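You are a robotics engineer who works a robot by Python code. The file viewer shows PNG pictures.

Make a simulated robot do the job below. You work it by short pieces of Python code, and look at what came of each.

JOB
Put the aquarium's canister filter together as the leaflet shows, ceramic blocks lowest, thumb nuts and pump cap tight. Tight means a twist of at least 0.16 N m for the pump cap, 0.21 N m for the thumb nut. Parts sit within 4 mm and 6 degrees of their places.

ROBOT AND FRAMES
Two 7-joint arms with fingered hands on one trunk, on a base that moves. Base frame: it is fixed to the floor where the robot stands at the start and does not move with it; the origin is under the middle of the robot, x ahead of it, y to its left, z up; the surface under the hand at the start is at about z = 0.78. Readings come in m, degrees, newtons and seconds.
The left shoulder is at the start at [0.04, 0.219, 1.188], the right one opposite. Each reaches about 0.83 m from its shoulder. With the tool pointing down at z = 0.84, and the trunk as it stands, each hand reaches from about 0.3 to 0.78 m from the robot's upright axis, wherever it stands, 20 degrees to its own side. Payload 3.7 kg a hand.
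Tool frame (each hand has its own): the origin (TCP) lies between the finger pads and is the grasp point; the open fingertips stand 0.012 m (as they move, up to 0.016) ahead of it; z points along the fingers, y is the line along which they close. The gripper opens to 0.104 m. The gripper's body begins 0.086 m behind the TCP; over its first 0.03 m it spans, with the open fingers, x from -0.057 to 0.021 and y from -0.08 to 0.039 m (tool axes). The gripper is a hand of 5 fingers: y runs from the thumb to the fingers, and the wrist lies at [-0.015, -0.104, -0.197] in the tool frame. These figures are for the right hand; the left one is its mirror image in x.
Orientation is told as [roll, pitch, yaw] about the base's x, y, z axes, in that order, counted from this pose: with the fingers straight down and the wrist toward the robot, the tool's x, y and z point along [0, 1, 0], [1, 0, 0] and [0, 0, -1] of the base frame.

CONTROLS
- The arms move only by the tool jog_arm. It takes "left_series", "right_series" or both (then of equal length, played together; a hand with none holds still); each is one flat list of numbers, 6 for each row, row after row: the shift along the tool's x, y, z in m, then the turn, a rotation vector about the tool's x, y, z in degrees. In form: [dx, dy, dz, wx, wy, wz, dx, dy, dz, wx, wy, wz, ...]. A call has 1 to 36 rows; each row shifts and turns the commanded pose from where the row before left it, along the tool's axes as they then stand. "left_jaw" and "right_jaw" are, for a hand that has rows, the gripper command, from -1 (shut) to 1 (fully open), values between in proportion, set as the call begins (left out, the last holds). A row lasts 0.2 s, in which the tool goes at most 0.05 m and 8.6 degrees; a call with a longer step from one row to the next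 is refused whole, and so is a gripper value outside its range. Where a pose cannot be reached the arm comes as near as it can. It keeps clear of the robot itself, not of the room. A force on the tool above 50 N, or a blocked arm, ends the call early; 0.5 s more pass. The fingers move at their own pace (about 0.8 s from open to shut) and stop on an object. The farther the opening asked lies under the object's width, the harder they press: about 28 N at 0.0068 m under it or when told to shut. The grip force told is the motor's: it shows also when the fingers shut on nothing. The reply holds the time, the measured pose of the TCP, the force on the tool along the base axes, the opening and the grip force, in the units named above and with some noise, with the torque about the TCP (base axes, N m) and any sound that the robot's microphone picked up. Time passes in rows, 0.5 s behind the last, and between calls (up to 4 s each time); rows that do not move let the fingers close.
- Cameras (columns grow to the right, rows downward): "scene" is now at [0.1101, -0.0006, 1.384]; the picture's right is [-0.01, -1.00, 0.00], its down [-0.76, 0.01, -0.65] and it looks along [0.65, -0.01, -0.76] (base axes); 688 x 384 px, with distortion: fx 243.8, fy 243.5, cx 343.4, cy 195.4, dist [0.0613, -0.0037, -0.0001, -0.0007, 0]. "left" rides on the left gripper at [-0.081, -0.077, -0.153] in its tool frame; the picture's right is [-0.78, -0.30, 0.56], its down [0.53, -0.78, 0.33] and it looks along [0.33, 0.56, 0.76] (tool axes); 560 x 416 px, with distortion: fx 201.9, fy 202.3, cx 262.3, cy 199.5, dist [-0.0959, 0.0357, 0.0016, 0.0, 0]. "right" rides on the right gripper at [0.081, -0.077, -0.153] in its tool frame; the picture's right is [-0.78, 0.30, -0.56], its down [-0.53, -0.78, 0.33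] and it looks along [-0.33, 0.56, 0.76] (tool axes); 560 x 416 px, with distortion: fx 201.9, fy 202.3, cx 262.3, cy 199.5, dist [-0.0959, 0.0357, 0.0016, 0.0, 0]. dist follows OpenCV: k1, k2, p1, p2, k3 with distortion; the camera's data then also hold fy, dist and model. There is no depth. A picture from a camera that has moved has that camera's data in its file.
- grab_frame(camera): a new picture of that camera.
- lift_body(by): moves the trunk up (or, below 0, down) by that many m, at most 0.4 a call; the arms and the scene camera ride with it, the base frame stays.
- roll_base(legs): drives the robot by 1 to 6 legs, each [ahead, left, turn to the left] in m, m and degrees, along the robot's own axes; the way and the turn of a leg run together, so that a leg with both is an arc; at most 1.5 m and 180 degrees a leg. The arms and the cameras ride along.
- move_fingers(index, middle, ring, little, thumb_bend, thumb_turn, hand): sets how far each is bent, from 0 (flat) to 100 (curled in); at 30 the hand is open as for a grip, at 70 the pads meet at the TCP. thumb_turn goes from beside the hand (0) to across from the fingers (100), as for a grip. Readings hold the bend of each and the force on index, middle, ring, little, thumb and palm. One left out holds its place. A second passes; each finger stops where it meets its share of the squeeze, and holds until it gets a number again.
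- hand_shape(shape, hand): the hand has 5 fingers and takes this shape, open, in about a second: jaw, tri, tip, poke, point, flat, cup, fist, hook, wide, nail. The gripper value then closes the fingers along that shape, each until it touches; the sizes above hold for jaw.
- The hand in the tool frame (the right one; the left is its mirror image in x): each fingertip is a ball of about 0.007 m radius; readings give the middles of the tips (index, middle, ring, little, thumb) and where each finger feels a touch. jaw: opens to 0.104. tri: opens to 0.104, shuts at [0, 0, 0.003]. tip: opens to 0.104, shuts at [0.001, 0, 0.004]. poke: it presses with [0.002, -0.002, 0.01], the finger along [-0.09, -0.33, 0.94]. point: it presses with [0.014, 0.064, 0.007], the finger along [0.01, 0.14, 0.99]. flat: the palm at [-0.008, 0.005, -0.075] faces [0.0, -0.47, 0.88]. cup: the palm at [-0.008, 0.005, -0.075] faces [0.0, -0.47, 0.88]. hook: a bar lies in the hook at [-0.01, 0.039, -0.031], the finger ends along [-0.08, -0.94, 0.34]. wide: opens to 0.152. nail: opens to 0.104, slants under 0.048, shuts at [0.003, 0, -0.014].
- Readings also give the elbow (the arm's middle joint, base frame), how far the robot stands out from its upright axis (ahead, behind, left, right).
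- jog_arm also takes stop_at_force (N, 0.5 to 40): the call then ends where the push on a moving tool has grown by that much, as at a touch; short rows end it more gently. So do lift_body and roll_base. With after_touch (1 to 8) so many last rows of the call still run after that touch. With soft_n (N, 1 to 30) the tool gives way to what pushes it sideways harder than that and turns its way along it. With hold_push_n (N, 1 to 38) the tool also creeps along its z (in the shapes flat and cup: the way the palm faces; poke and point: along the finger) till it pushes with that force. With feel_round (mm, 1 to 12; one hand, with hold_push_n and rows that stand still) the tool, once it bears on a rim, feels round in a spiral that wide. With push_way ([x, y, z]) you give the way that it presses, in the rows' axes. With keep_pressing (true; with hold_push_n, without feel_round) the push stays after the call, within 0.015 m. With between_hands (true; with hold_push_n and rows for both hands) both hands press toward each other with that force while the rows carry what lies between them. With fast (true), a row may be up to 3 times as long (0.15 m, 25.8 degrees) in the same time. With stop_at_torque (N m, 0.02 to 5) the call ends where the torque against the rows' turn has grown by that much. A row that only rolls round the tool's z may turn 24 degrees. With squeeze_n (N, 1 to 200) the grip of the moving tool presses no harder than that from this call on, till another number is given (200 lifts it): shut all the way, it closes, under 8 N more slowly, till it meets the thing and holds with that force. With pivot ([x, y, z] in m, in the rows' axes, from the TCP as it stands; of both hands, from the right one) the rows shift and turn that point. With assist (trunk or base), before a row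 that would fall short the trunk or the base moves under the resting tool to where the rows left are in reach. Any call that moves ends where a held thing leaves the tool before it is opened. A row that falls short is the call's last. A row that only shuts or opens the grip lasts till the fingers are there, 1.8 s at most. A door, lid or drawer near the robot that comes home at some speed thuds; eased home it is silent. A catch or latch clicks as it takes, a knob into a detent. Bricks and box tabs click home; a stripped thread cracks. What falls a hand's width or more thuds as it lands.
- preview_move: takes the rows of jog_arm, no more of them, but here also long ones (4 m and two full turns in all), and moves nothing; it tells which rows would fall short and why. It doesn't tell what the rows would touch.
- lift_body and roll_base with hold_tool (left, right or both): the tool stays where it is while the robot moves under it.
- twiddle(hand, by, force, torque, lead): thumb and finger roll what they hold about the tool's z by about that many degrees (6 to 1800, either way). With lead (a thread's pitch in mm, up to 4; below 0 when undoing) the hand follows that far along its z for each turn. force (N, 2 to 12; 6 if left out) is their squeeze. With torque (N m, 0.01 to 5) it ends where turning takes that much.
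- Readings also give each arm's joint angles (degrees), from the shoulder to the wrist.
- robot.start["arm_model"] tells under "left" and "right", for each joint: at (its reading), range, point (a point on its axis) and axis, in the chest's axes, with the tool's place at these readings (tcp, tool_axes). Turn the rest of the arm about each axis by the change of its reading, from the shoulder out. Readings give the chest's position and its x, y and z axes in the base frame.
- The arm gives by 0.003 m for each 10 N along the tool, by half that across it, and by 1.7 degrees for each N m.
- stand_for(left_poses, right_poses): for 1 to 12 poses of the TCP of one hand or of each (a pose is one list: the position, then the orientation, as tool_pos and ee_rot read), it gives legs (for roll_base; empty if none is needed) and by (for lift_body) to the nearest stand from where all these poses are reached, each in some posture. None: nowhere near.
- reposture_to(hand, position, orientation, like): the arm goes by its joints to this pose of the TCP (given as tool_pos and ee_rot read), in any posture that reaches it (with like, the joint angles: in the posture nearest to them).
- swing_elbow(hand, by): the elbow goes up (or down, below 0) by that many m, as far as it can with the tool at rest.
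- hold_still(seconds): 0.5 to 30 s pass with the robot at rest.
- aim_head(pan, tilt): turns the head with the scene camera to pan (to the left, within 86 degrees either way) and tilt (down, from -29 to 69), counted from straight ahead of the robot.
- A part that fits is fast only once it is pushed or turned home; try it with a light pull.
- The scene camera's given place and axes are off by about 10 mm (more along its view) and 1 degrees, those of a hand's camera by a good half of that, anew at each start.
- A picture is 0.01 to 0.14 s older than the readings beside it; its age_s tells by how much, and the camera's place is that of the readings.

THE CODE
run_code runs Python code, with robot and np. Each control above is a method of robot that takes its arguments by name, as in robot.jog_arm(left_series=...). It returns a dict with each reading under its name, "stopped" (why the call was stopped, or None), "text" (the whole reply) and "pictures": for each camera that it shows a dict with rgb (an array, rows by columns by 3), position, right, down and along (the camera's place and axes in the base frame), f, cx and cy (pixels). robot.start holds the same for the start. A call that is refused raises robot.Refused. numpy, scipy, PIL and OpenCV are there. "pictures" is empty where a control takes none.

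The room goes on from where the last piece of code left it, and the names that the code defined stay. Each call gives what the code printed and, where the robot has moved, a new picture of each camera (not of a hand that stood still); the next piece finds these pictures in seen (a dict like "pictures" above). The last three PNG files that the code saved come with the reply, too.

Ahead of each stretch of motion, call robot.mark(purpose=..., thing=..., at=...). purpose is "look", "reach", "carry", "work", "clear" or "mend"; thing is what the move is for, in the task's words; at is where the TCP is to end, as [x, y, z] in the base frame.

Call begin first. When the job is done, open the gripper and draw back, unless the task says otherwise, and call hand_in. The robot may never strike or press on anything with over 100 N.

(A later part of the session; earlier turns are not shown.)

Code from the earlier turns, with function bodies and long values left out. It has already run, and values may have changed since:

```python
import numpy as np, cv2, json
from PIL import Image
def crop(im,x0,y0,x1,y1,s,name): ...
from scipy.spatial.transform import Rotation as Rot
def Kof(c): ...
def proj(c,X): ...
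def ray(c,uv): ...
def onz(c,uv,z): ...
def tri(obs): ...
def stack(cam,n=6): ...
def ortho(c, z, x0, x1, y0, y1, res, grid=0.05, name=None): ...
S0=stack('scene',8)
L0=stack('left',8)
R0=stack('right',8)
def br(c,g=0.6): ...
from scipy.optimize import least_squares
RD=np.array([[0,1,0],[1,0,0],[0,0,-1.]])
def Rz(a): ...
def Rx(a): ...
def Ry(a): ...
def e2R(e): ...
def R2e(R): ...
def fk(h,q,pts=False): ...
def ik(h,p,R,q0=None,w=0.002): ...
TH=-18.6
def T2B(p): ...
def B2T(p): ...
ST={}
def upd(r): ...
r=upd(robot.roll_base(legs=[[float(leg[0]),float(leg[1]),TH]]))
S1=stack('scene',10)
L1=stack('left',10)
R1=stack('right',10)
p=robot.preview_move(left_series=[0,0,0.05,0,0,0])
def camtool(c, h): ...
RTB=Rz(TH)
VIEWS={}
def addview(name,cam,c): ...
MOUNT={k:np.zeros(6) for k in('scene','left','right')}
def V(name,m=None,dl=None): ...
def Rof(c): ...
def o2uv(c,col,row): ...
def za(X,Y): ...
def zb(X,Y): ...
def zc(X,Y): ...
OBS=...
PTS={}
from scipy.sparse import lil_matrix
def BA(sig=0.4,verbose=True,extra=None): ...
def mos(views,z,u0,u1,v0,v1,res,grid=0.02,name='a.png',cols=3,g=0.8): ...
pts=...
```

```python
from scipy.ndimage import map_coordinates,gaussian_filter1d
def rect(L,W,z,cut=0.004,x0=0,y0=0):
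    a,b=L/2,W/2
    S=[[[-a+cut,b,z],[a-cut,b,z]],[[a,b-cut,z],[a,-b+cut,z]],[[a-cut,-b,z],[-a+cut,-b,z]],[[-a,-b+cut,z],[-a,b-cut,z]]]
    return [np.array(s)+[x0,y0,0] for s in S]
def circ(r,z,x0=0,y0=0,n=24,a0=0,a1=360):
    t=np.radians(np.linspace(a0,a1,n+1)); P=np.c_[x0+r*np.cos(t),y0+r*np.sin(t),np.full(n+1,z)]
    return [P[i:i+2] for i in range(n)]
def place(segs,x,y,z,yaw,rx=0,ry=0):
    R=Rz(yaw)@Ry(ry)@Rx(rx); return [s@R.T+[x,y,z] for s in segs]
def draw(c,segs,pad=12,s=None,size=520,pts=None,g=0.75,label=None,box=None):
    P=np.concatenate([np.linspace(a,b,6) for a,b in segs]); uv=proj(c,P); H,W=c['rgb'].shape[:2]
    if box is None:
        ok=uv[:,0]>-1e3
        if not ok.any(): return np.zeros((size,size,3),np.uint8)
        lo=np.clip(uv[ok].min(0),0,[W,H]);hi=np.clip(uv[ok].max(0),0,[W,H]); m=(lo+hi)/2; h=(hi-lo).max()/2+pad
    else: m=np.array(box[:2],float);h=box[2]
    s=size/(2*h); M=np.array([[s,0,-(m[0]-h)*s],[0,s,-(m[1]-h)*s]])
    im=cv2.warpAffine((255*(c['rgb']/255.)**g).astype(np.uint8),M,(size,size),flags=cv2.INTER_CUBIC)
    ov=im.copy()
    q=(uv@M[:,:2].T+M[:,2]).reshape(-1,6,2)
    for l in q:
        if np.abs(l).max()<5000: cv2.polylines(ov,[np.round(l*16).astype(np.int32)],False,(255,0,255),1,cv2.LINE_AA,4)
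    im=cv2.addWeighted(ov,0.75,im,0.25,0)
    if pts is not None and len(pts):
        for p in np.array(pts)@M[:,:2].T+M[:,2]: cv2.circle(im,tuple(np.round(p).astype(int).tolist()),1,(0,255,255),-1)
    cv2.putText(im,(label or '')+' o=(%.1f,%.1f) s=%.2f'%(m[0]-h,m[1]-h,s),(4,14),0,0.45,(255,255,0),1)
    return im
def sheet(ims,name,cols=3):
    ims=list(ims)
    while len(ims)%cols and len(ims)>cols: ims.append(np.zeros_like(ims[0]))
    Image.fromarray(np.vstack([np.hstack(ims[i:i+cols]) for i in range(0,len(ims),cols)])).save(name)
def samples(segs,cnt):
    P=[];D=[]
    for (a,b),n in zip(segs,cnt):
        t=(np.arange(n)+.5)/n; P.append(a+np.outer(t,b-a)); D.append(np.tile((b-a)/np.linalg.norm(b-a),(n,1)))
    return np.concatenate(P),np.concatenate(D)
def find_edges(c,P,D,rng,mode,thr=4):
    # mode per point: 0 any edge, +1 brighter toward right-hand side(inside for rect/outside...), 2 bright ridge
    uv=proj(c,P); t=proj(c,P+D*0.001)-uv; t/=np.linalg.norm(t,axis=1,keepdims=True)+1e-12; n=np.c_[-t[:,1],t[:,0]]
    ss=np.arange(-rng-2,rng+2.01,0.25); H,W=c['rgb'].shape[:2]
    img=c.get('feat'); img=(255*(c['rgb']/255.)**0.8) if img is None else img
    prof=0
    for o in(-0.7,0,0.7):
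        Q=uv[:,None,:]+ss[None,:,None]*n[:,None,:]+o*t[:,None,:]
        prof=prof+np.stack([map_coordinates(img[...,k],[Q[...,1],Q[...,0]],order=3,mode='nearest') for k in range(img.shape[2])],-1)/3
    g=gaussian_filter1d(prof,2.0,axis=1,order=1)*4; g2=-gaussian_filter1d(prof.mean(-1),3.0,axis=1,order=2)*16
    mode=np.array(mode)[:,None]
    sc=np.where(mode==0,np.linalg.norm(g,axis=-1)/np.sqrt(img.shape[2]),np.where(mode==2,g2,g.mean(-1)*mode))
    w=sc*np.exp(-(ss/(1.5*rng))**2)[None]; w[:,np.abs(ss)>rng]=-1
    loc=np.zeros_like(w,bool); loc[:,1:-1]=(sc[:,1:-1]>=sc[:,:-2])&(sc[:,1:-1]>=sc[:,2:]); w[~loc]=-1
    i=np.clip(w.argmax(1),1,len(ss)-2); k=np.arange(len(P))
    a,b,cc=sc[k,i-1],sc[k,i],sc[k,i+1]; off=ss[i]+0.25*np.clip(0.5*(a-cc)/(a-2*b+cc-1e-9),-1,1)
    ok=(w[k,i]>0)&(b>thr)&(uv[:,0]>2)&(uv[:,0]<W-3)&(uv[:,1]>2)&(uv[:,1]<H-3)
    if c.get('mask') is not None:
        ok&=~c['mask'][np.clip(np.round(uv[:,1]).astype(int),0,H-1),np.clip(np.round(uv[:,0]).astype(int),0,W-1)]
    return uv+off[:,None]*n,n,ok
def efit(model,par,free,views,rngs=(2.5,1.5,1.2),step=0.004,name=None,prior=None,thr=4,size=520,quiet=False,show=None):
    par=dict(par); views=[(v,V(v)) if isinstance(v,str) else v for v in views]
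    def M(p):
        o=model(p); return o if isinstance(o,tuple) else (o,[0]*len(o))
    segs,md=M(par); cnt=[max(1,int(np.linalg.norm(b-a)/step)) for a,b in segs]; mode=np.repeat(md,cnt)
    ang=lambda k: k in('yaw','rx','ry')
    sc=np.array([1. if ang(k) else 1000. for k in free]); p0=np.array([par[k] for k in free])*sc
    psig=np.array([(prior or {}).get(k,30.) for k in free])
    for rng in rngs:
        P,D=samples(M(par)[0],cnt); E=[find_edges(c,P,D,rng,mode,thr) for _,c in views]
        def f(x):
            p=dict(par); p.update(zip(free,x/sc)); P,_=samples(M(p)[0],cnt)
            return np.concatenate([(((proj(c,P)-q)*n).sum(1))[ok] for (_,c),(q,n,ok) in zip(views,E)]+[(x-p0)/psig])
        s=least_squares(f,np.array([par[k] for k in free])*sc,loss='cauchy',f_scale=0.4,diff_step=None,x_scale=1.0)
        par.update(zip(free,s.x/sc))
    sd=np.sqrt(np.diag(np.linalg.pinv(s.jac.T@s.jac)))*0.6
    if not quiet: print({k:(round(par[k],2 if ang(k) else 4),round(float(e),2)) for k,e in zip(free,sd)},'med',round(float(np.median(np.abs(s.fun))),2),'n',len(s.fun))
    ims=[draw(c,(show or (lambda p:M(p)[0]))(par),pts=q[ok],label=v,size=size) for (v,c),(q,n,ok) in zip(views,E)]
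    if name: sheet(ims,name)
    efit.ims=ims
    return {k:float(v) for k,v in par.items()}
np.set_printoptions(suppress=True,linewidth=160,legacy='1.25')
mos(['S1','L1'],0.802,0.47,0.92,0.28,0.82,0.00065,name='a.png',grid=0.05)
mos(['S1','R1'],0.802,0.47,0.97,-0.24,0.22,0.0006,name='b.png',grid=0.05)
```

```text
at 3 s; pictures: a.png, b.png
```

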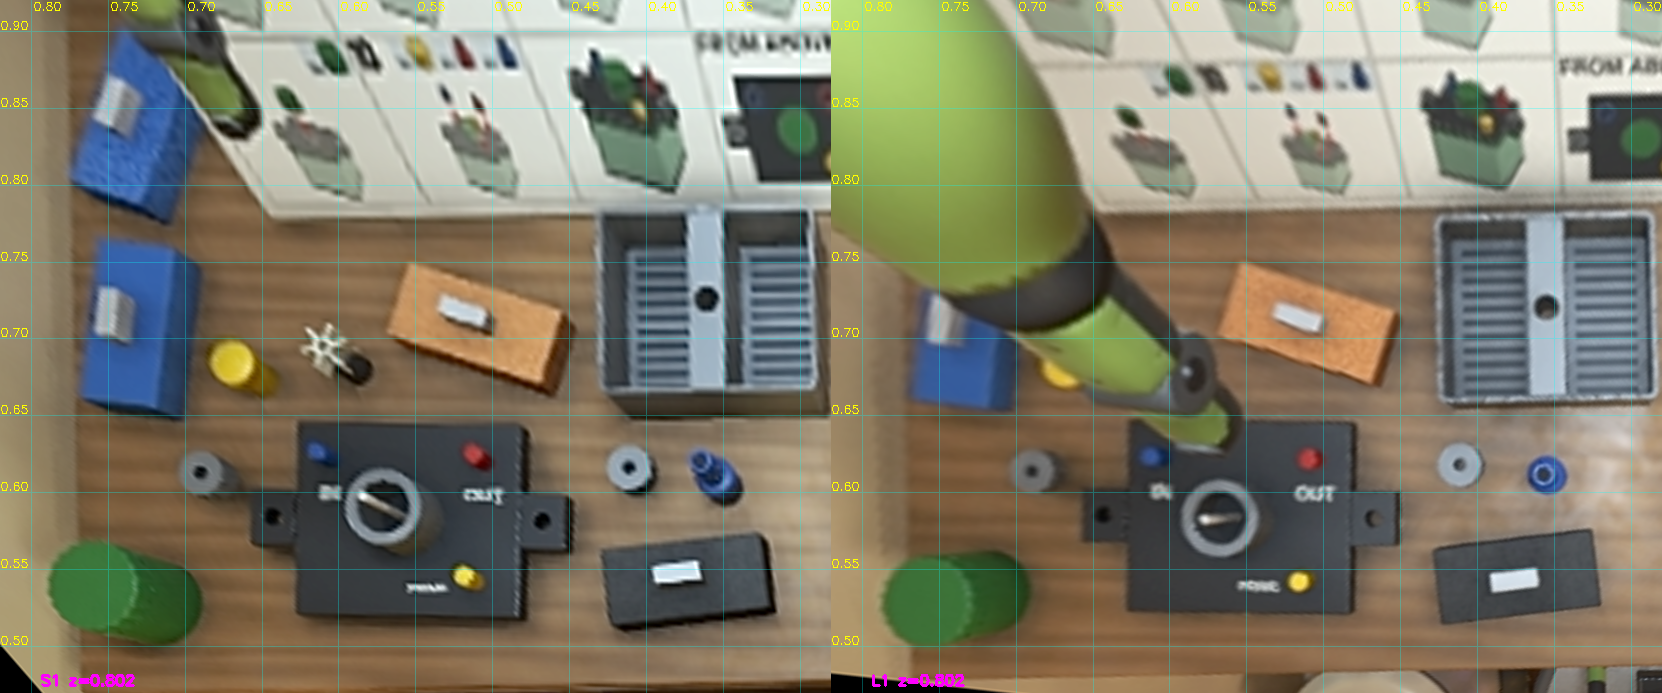

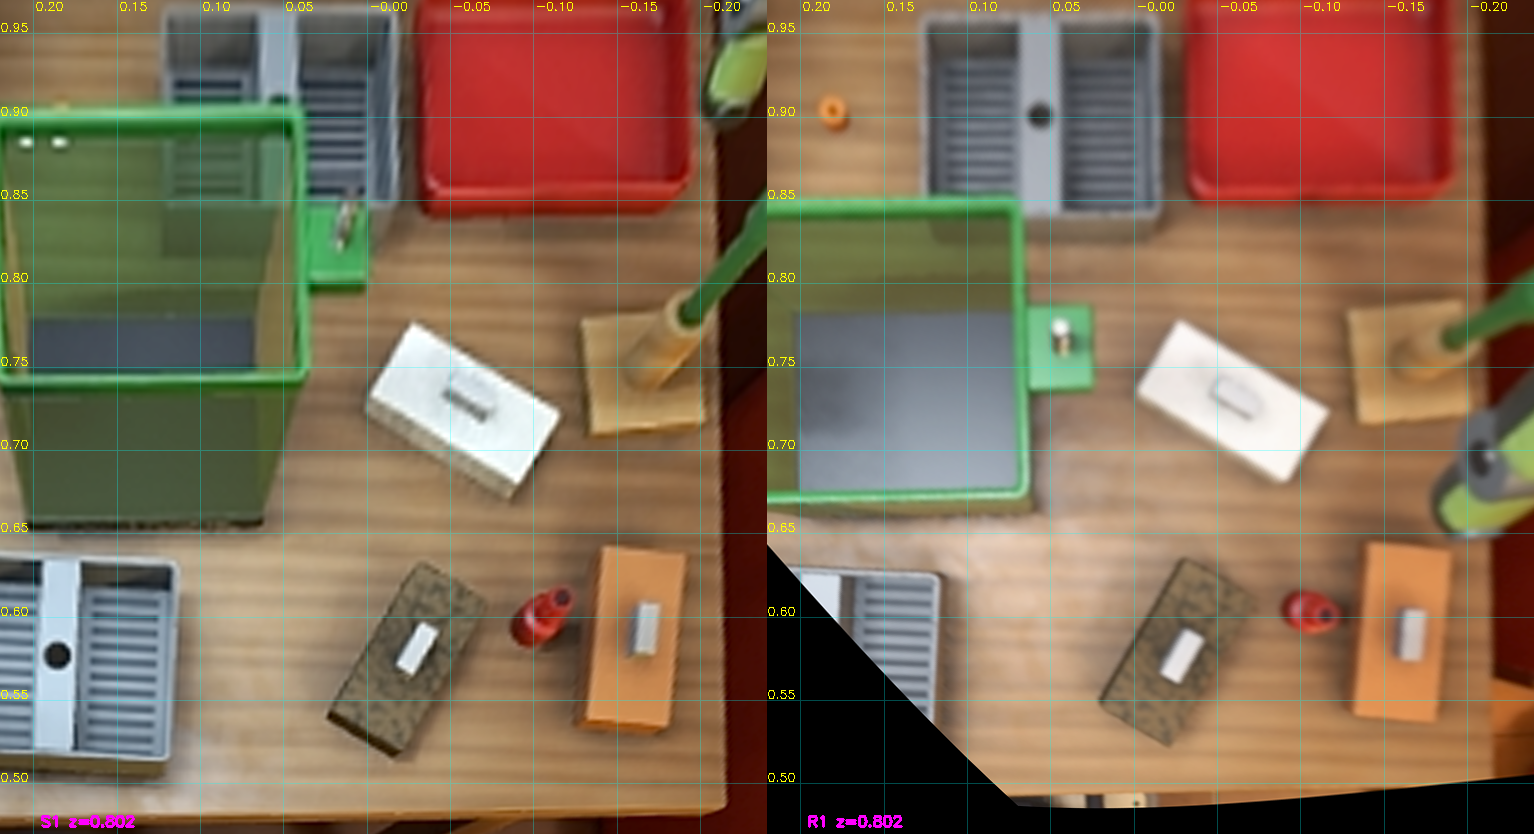

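```python
def m_pad(p):
    s=rect(p['L'],p['W'],0)+rect(p['hl'],p['hw'],p['hh'],cut=0.002)
    return place(s,p['x'],p['y'],p['z'],p['yaw'],p.get('rx',0),p.get('ry',0))
def m_basket(p):
    L,W=p['L'],p['W']
    s=rect(L,W,0,cut=0.008); md=[2]*4
    b=p['bw']/2
    s+=[np.array([[-L/2+.005,b,0],[L/2-.005,b,0]]),np.array([[L/2-.005,-b,0],[-L/2+.005,-b,0]])]; md+=[0,0]
    c=circ(p['r'],0,n=12); s+=c; md+=[0]*len(c)
    return place(s,p['x'],p['y'],p['z'],p['yaw'],p.get('rx',0),p.get('ry',0)),md
O={}
PD=dict(L=0.105,W=0.05,hl=0.03,hw=0.012,hh=0.014,z=0.801)
allims=[]
for n,x,y,yw,vs in(('or1',.7108,.510,69,['S1','L1','L0']),('or2',.5905,-.1635,-3,['S1','R1','S0']),('black',.545,.375,-82,['S1','L1','L0']),('white',.729,-.059,58,['S1','R1','R0'])):
    O[n]=efit(m_pad,dict(PD,x=x,y=y,yaw=yw),['x','y','z','yaw','L','W','hh','hl','hw'],vs,rngs=(1.5,1.2,1.0),size=400); allims+=efit.ims
sheet(allims,'a.png',cols=3)
BD=dict(L=0.116,W=0.134,bw=0.022,r=0.008,z=0.8195)
allims=[]
for n,x,y,yw,vs in(('bA',.571,.1845,-2.5,['S1','L1','R1','L0']),('bB',.7159,.3547,0,['S1','L1','L0','S0']),('bC',.8905,.056,0,['S1','L1','R1','R0'])):
    O[n]=efit(m_basket,dict(BD,x=x,y=y,yaw=yw),['x','y','z','yaw','L','W','bw','r'],vs,rngs=(1.5,1.2,1.0),size=400); allims+=efit.ims
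sheet(allims,'b.png',cols=4)
def m_can(p):
    s=rect(p['L'],p['W'],0,cut=0.008)+rect(p['L']-2*p['t'],p['W']-2*p['t'],0,cut=0.006)
    return place(s,p['x'],p['y'],p['z'],p['yaw'])
O['can']=efit(m_can,dict(x=.724,y=.134,z=.929,yaw=1,L=.130,W=.149,t=.005),['x','y','z','yaw','L','W','t'],['S1','L1','R1'],rngs=(2,1.5,1.0),name='c.png')
```

```text
{'x': (0.7105, 0.32), 'y': (0.5113, 0.37), 'z': (0.8023, 0.58), 'yaw': (72.25, 0.34), 'L': (0.1043, 0.54), 'W': (0.0491, 0.34), 'hh': (0.0133, 0.68), 'hl': (0.0301, 1.19), 'hw': (0.0112, 0.65)} med 0.1 n 260
{'x': (0.5903, 0.2), 'y': (-0.1631, 0.25), 'z': (0.7981, 0.52), 'yaw': (-5.53, 0.28), 'L': (0.1048, 0.44), 'W': (0.0497, 0.3), 'hh': (0.0132, 0.64), 'hl': (0.0297, 0.88), 'hw': (0.0119, 0.53)} med 0.11 n 261
{'x': (0.5451, 0.15), 'y': (0.3749, 0.21), 'z': (0.8015, 0.5), 'yaw': (-83.13, 0.24), 'L': (0.1056, 0.44), 'W': (0.0506, 0.36), 'hh': (0.0139, 0.85), 'hl': (0.0298, 1.03), 'hw': (0.012, 0.47)} med 0.17 n 261
{'x': (0.7303, 0.32), 'y': (-0.0601, 0.27), 'z': (0.798, 0.68), 'yaw': (58.76, 0.3), 'L': (0.1065, 0.51), 'W': (0.051, 0.31), 'hh': (0.0142, 0.96), 'hl': (0.0346, 1.66), 'hw': (0.013, 1.23)} med 0.09 n 253
{'x': (0.5713, 0.11), 'y': (0.1844, 0.1), 'z': (0.8211, 0.3), 'yaw': (-2.8, 0.13), 'L': (0.1142, 0.26), 'W': (0.133, 0.27), 'bw': (0.0222, 0.28), 'r': (0.008, 0.33)} med 0.23 n 503
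{'x': (0.7153, 0.21), 'y': (0.354, 0.12), 'z': (0.8219, 0.36), 'yaw': (1.11, 0.15), 'L': (0.1136, 0.31), 'W': (0.1334, 0.3), 'bw': (0.0223, 0.25), 'r': (0.0076, 0.36)} med 0.13 n 681
{'x': (0.8895, 0.26), 'y': (0.0558, 0.12), 'z': (0.821, 0.28), 'yaw': (0.39, 0.16), 'L': (0.1131, 0.38), 'W': (0.1336, 0.27), 'bw': (0.0228, 0.27), 'r': (0.0072, 0.39)} med 0.17 n 618
{'x': (0.7242, 0.11), 'y': (0.1335, 0.07), 'z': (0.9303, 0.16), 'yaw': (1.08, 0.11), 'L': (0.1275, 0.3), 'W': (0.1454, 0.24), 't': (0.0033, 0.13)} med 0.25 n 580
at 3 s; pictures: a.png, b.png, c.png
```

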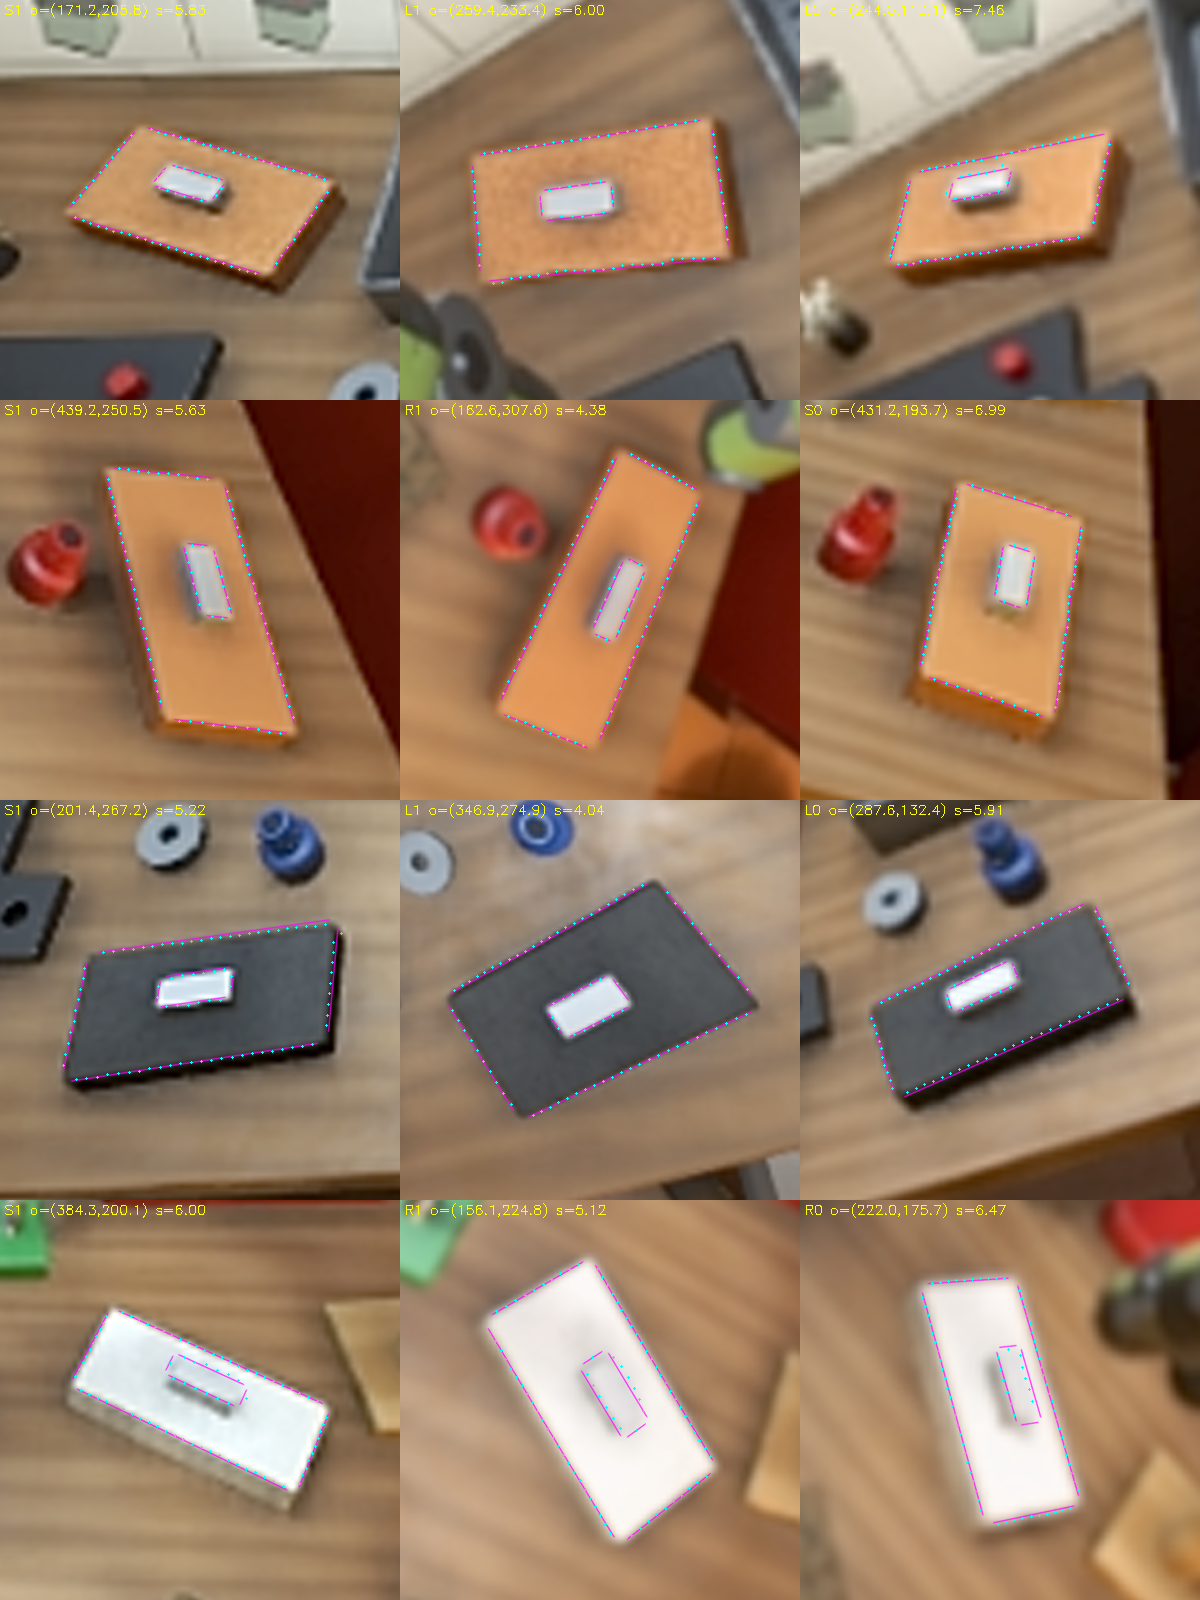

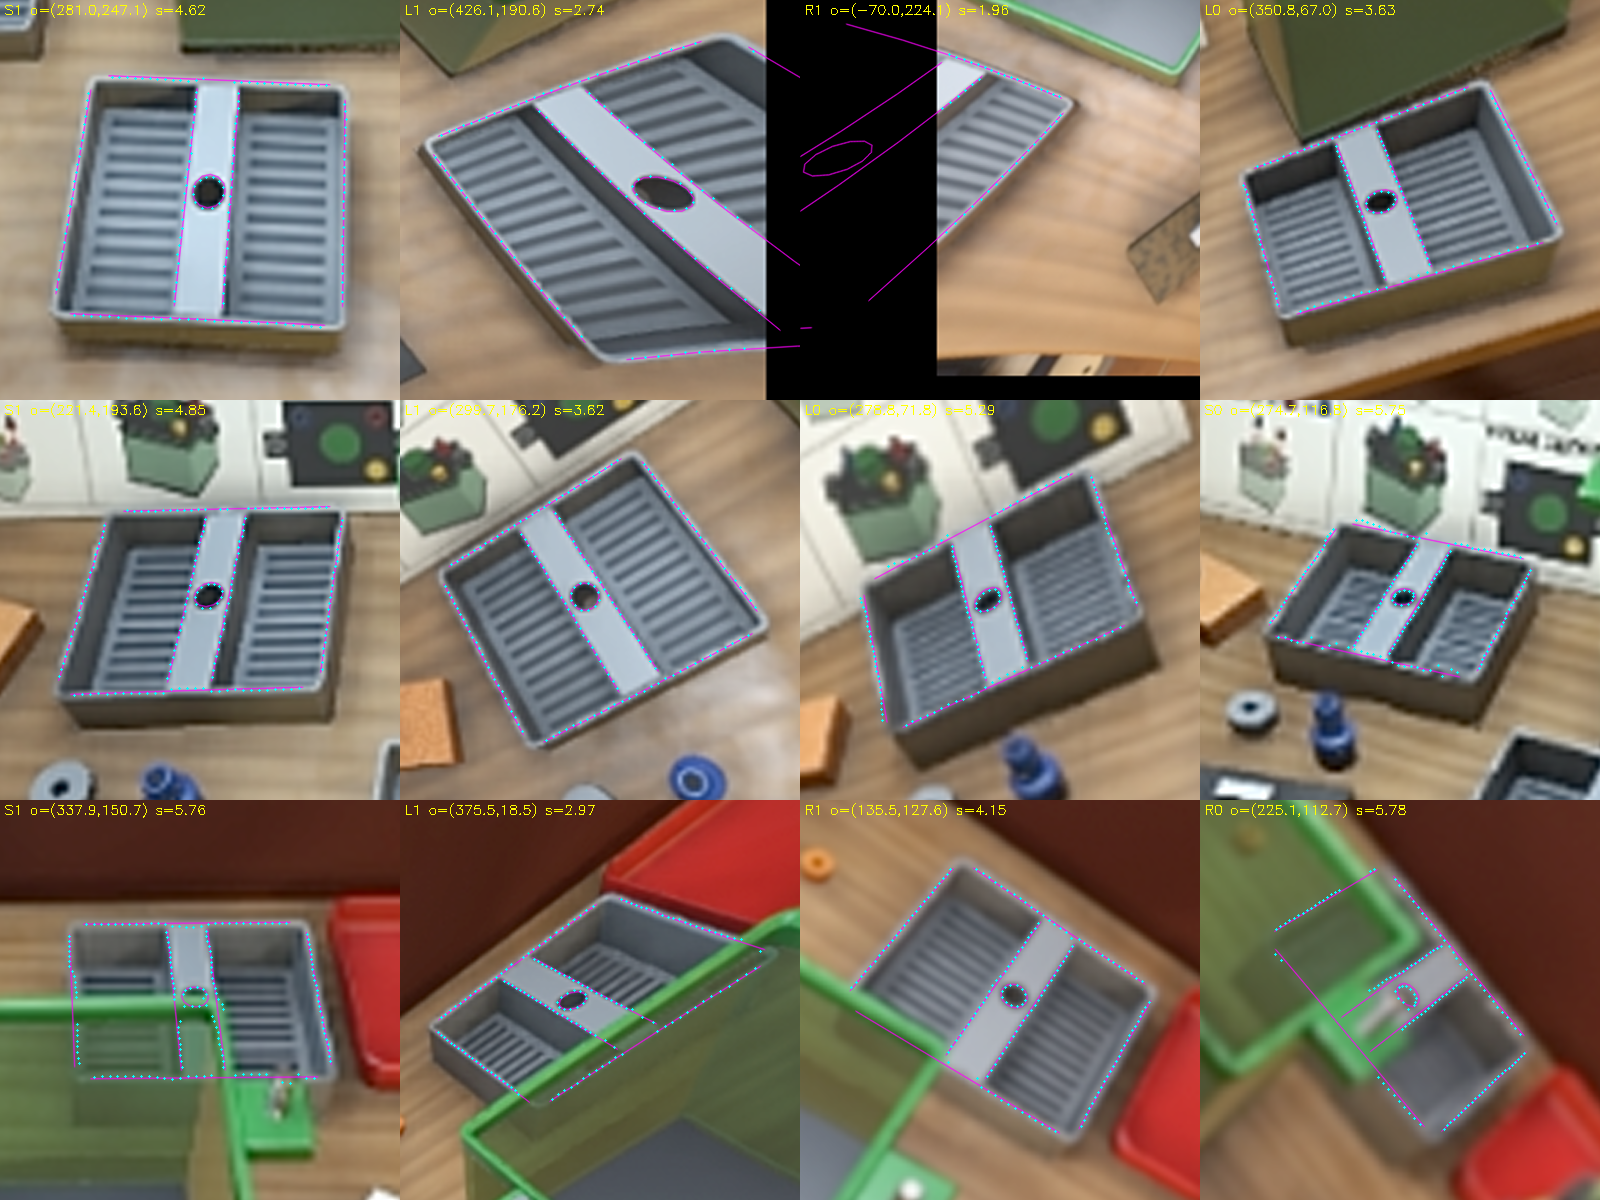

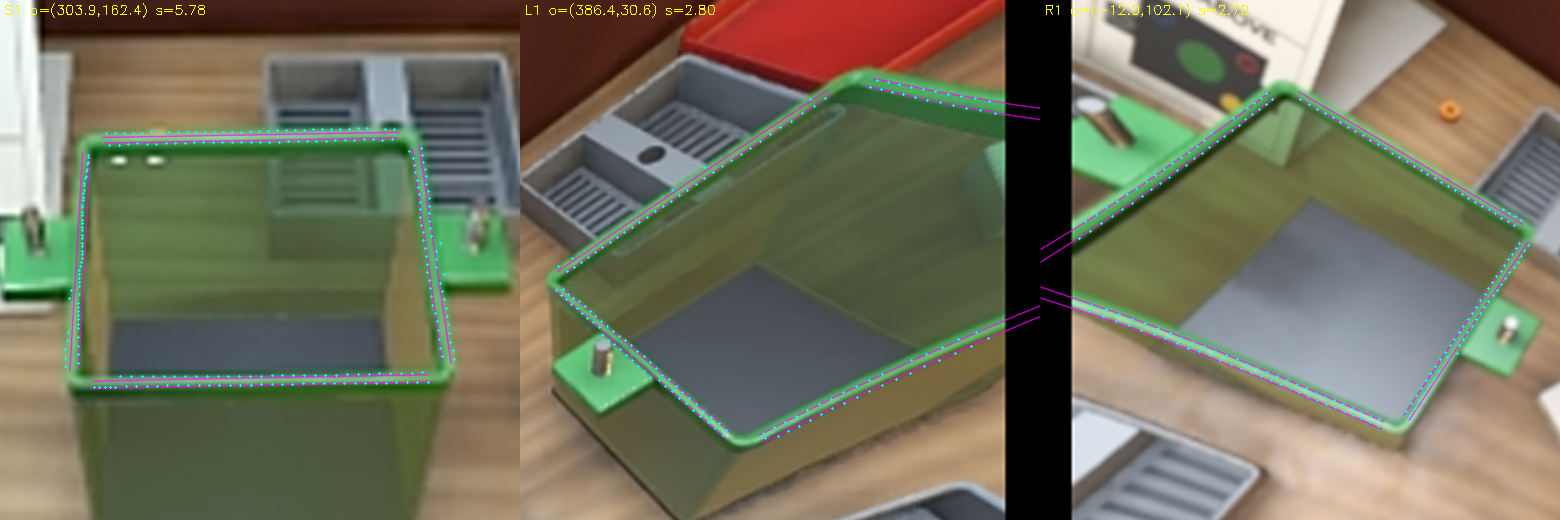

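```python
def chest(): return RTB.T@np.array(ST['chest position']), RTB.T@np.array(ST['chest axes']).T
def pose(h): return RTB.T@np.array(ST[h+'_tool_pos']), RTB.T@e2R(ST[h+'_ee_rot'])
def Y(yaw,tx=0,ty=0): return Rz(yaw)@RD@Rx(tx)@Ry(ty)
def ikT(h,p,R,q0=None,ch=None,w=0.002):
    cp,cR=ch or chest(); return ik(h,cR.T@(np.array(p)-cp),cR.T@R,ST[h+'_joint angles'] if q0 is None else q0,w)
def fkT(h,q,ch=None):
    cp,cR=ch or chest(); P,R,pts=fk(h,q,True); return cR@P+cp,cR@R,[cR@a+cp for a in pts]
QN=[50,60,-60,110,80,-70,-20]
for p,yw in (((0.59,-0.163,1.0),60),((0.59,-0.163,0.95),84.5),((0.59,-0.163,0.81),84.5),((0.569,0.146,0.88),87),((0.569,0.146,0.81),87),((0.724,0.1335,1.0),91),((0.724,0.1335,0.82),91),((0.73,-0.06,0.81),149),((0.73,-0.06,0.81),-31),((0.545,0.375,0.81),7)):
    q,ep,er=ikT('right',p,Y(yw),QN); print(p,yw,np.round(q),round(ep,1),round(er,1),np.round(fkT('right',q)[2][3],2))
q0=np.array(ST['right_joint angles'])
for p,yw in (((0.59,-0.163,0.97),84.5),):
    q1=ikT('right',p,Y(yw),QN)[0]
    for t in np.linspace(0,1,11):
        P,R,pts=fkT('right',q0+(q1-q0)*t); print(round(t,1),np.round(P,2),np.round(R[:,2],2),'wrist',np.round(pts[5],2),'elbow',np.round(pts[3],2))
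print(pose('right'),pose('left'))
```

```text
(0.59, -0.163, 1.0) 60 [ 60.  98. -61. 125. 115. -57. -39.] 0.0 0.0 [ 0.28 -0.38  1.21]
(0.59, -0.163, 0.95) 84.5 [ 50.  89. -58. 115. 120. -66. -67.] 0.0 0.0 [ 0.33 -0.38  1.18]
(0.59, -0.163, 0.81) 84.5 [ 31.  79. -59. 106. 113. -52. -79.] 0.0 0.0 [ 0.35 -0.37  1.13]
(0.569, 0.146, 0.88) 87 [ 59.  39. -80. 125.  68. -58.  -4.] 0.0 0.0 [ 0.53 -0.25  1.06]
(0.569, 0.146, 0.81) 87 [ 41.  36. -71. 119.  59. -60. -16.] 0.0 0.0 [ 0.48 -0.24  0.99]
(0.724, 0.1335, 1.0) 91 [ 74.  29. -66.  93.  96. -75. -32.] 0.0 0.0 [ 0.58 -0.2   1.12]
(0.724, 0.1335, 0.82) 91 [ 62.  28. -80.  84.  92. -56. -46.] 0.0 0.0 [ 0.56 -0.2   1.06]
(0.73, -0.06, 0.81) 149 [  66.   30.  -80.   56.  104.  -98. -125.] 0.0 0.0 [ 0.56 -0.21  1.08]
(0.73, -0.06, 0.81) -31 [ 36.  40. -57. 111.  14. -93.  84.] 0.0 0.0 [ 0.46 -0.25  0.99]
(0.545, 0.375, 0.81) 7 [  42.  -20.  -93.   87.    6. -102.   89.] 0.0 0.0 [0.5  0.06 0.97]
0.0 [ 0.71 -0.04  1.09] [-0. -0. -1.] wrist [ 0.61 -0.06  1.29] elbow [ 0.52 -0.29  1.14]
0.1 [0.66 0.03 1.08] [-0.29  0.35 -0.89] wrist [ 0.61 -0.08  1.28] elbow [ 0.5  -0.31  1.14]
0.2 [0.6  0.08 1.12] [-0.53  0.66 -0.53] wrist [ 0.62 -0.1   1.26] elbow [ 0.48 -0.32  1.14]
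0.3 [0.59 0.1  1.2 ] [-0.56  0.83  0.  ] wrist [ 0.62 -0.12  1.25] elbow [ 0.46 -0.33  1.14]
0.4 [0.64 0.08 1.28] [-0.3   0.8   0.52] wrist [ 0.63 -0.14  1.23] elbow [ 0.44 -0.34  1.14]
0.5 [0.72 0.02 1.31] [0.19 0.58 0.79] wrist [ 0.63 -0.16  1.22] elbow [ 0.42 -0.35  1.14]
0.6 [ 0.8  -0.06  1.28] [0.69 0.25 0.68] wrist [ 0.62 -0.18  1.21] elbow [ 0.4  -0.36  1.15]
0.7 [ 0.83 -0.13  1.18] [ 0.97 -0.06  0.22] wrist [ 0.62 -0.2   1.19] elbow [ 0.38 -0.37  1.15]
0.8 [ 0.8  -0.17  1.07] [ 0.9  -0.23 -0.36] wrist [ 0.61 -0.22  1.18] elbow [ 0.36 -0.37  1.16]
0.9 [ 0.71 -0.18  0.99] [ 0.52 -0.19 -0.83] wrist [ 0.61 -0.25  1.17] elbow [ 0.34 -0.38  1.17]
1.0 [ 0.59 -0.16  0.97] [ 0. -0. -1.] wrist [ 0.59 -0.27  1.17] elbow [ 0.32 -0.38  1.18]
(array([ 0.71220663, -0.04234691,  1.0919    ]), array([[ 0.00173923,  0.99999238, -0.00349369],
       [ 0.99999696, -0.00174532, -0.00173923],
       [-0.00174532, -0.00349065, -0.99999238]])) (array([0.68039586, 0.40708108, 1.0908    ]), array([[ 0.00349065,  0.99999238, -0.00174532],
       [ 0.99999391, -0.00349065,  0.00000609],
       [ 0.        , -0.00174533, -0.99999848]]))
at 3 s; pictures: none, as the robot has not moved
```

```python
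from scipy.interpolate import PchipInterpolator
from scipy.spatial.transform import Slerp
def L(a): return [float(x) for x in np.ravel(a)]
def mark(purpose,thing,pT): robot.mark(purpose=purpose,thing=thing,at=L(np.round(RTB@np.array(pT,float),4)))
def yawT(R):
    e=R2e(R); return np.round(e,1)
def show(h,r=None):
    p,R=pose(h)
    print(h,'t',ST['t'],'p',np.round(p,4),'rpy',yawT(R),'F',np.round(RTB.T@np.array(ST[h+'_force']),1),'M',np.round(RTB.T@np.array(ST[h+'_wrist_torque']),2),'w',ST[h+'_gripper_width'],'g',ST[h+'_grasp_force'],'ff',ST[h+'_finger forces'],'bend',ST[h+'_bend'])
    print('   q',ST[h+'_joint angles'],'elbow',np.round(B2T(ST[h+'_elbow']),3),'chest',np.round(chest()[0],4),'stopped:',ST.get('stopped'))
    if r is not None:
        for k in r:
            if k not in BASEKEYS: print('   ',k,':',r[k])
BASEKEYS=set(robot.start.keys())
NV={'scene':2,'left':2,'right':2}
def snap(*cams,n=4):
    out=[]
    for cam in cams:
        nm=cam[0].upper()+str(NV[cam]); NV[cam]+=1
        c=stack(cam,n); addview(nm,cam,c); VIEWS[nm]['st']=dict(ST); out.append(nm)
    print('views',out); return out if len(out)>1 else out[0]
for nm in('S0','L0','R0'): VIEWS[nm]['st']={k:v for k,v in robot.start.items() if k!='pictures'}
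for nm in('S1','L1','R1'): VIEWS[nm]['st']=dict(ST)
def repost(h,p,R,like=None):
    kw=dict(hand=h,position=L(RTB@np.array(p)),orientation=L(R2e(RTB@R)))
    if like is not None: kw['like']=L(like)
    r=upd(robot.reposture_to(**kw)); CMD[h]=(np.array(p,float),R); show(h,r); return r
CMD={}
p=(0.59,-0.163,0.97);R=Y(84.5)
q1=ikT('right',p,R,QN)[0]
mark('reach','ceramic block',(0.59,-0.163,0.81))
try:
    r=repost('right',p,R,q1); snap('scene','right','left')
except robot.Refused as e: print('refused',e)
```

```text
right t 9.2 p [ 0.5909 -0.1616  0.9702] rpy [-0.2  0.1 84.4] F [-0.4 -0.3  0.2] M [-0.04 -0.    0.02] w 0.1034 g 0.1 ff [0.0, 0.0, 0.1, 0.0, 0.0, 0.0] bend [30.0, 30.0, 30.0, 30.0, 30.0, 97.0]
   q [44.5, 89.3, -48.0, 116.2, 121.0, -68.7, -65.0] elbow [ 0.322 -0.381  1.185] chest [0.2616 0.1542 1.1871] stopped: None
views ['S2', 'R2', 'L2']
at 9 s; pictures: scene, right
```

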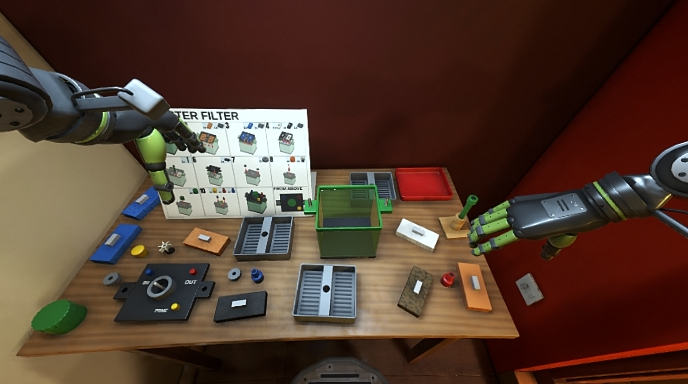

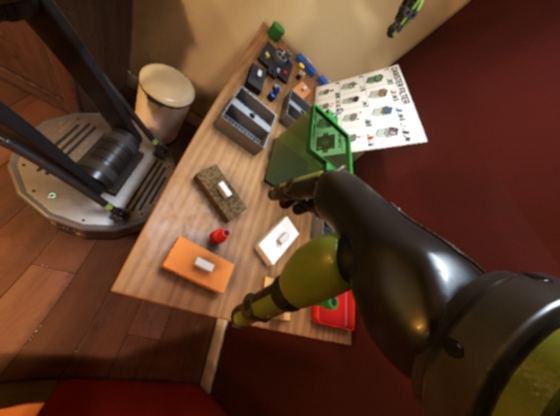

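```python
from scipy.optimize._numdiff import approx_derivative,group_columns
print('L1',VIEWS['L1']['p0'],'L2',VIEWS['L2']['p0'],'S1',VIEWS['S1']['p0'],'S2',VIEWS['S2']['p0'])
print(VIEWS['L1']['st']['left_tool_pos'],VIEWS['L2']['st']['left_tool_pos'],VIEWS['L1']['st']['left_ee_rot'],VIEWS['L2']['st']['left_ee_rot'])
print(np.degrees(Rot.from_matrix(VIEWS['L1']['R0']@VIEWS['L2']['R0'].T).as_rotvec()),np.degrees(Rot.from_matrix(VIEWS['S1']['R0']@VIEWS['S2']['R0'].T).as_rotvec()))
ims=[draw(V('R2'),m_pad(O['or2'])),draw(V('R2'),m_pad(O['white'])),draw(V('R2'),m_basket(O['bA'])[0]),draw(V('R2'),m_can(O['can'])),draw(V('R2'),m_pad(O['black'])),draw(V('R2'),m_basket(O['bB'])[0])]
sheet(ims,'a.png')
crop(VIEWS['S2']['rgb'],450,130,688,290,6,'b.png')
crop(VIEWS['R2']['rgb'],100,0,440,350,4,'c.png')
```

```text
L1 [0.60498715 0.32609895 1.2433    ] L2 [0.6058128  0.32489966 1.2449    ] S1 [0.37172483 0.1545368  1.384     ] S2 [0.37011544 0.15336211 1.3836    ]
[0.7747, 0.1688, 1.0908] [0.775, 0.1684, 1.0914] [0.0, 0.1, -18.8] [0.0, 0.0, -18.8]
[ 0.10759054 -0.0911092   0.03294797] [ 0.06277636 -0.03501927  0.03157736]
at 9 s; pictures: a.png, b.png, c.png
```

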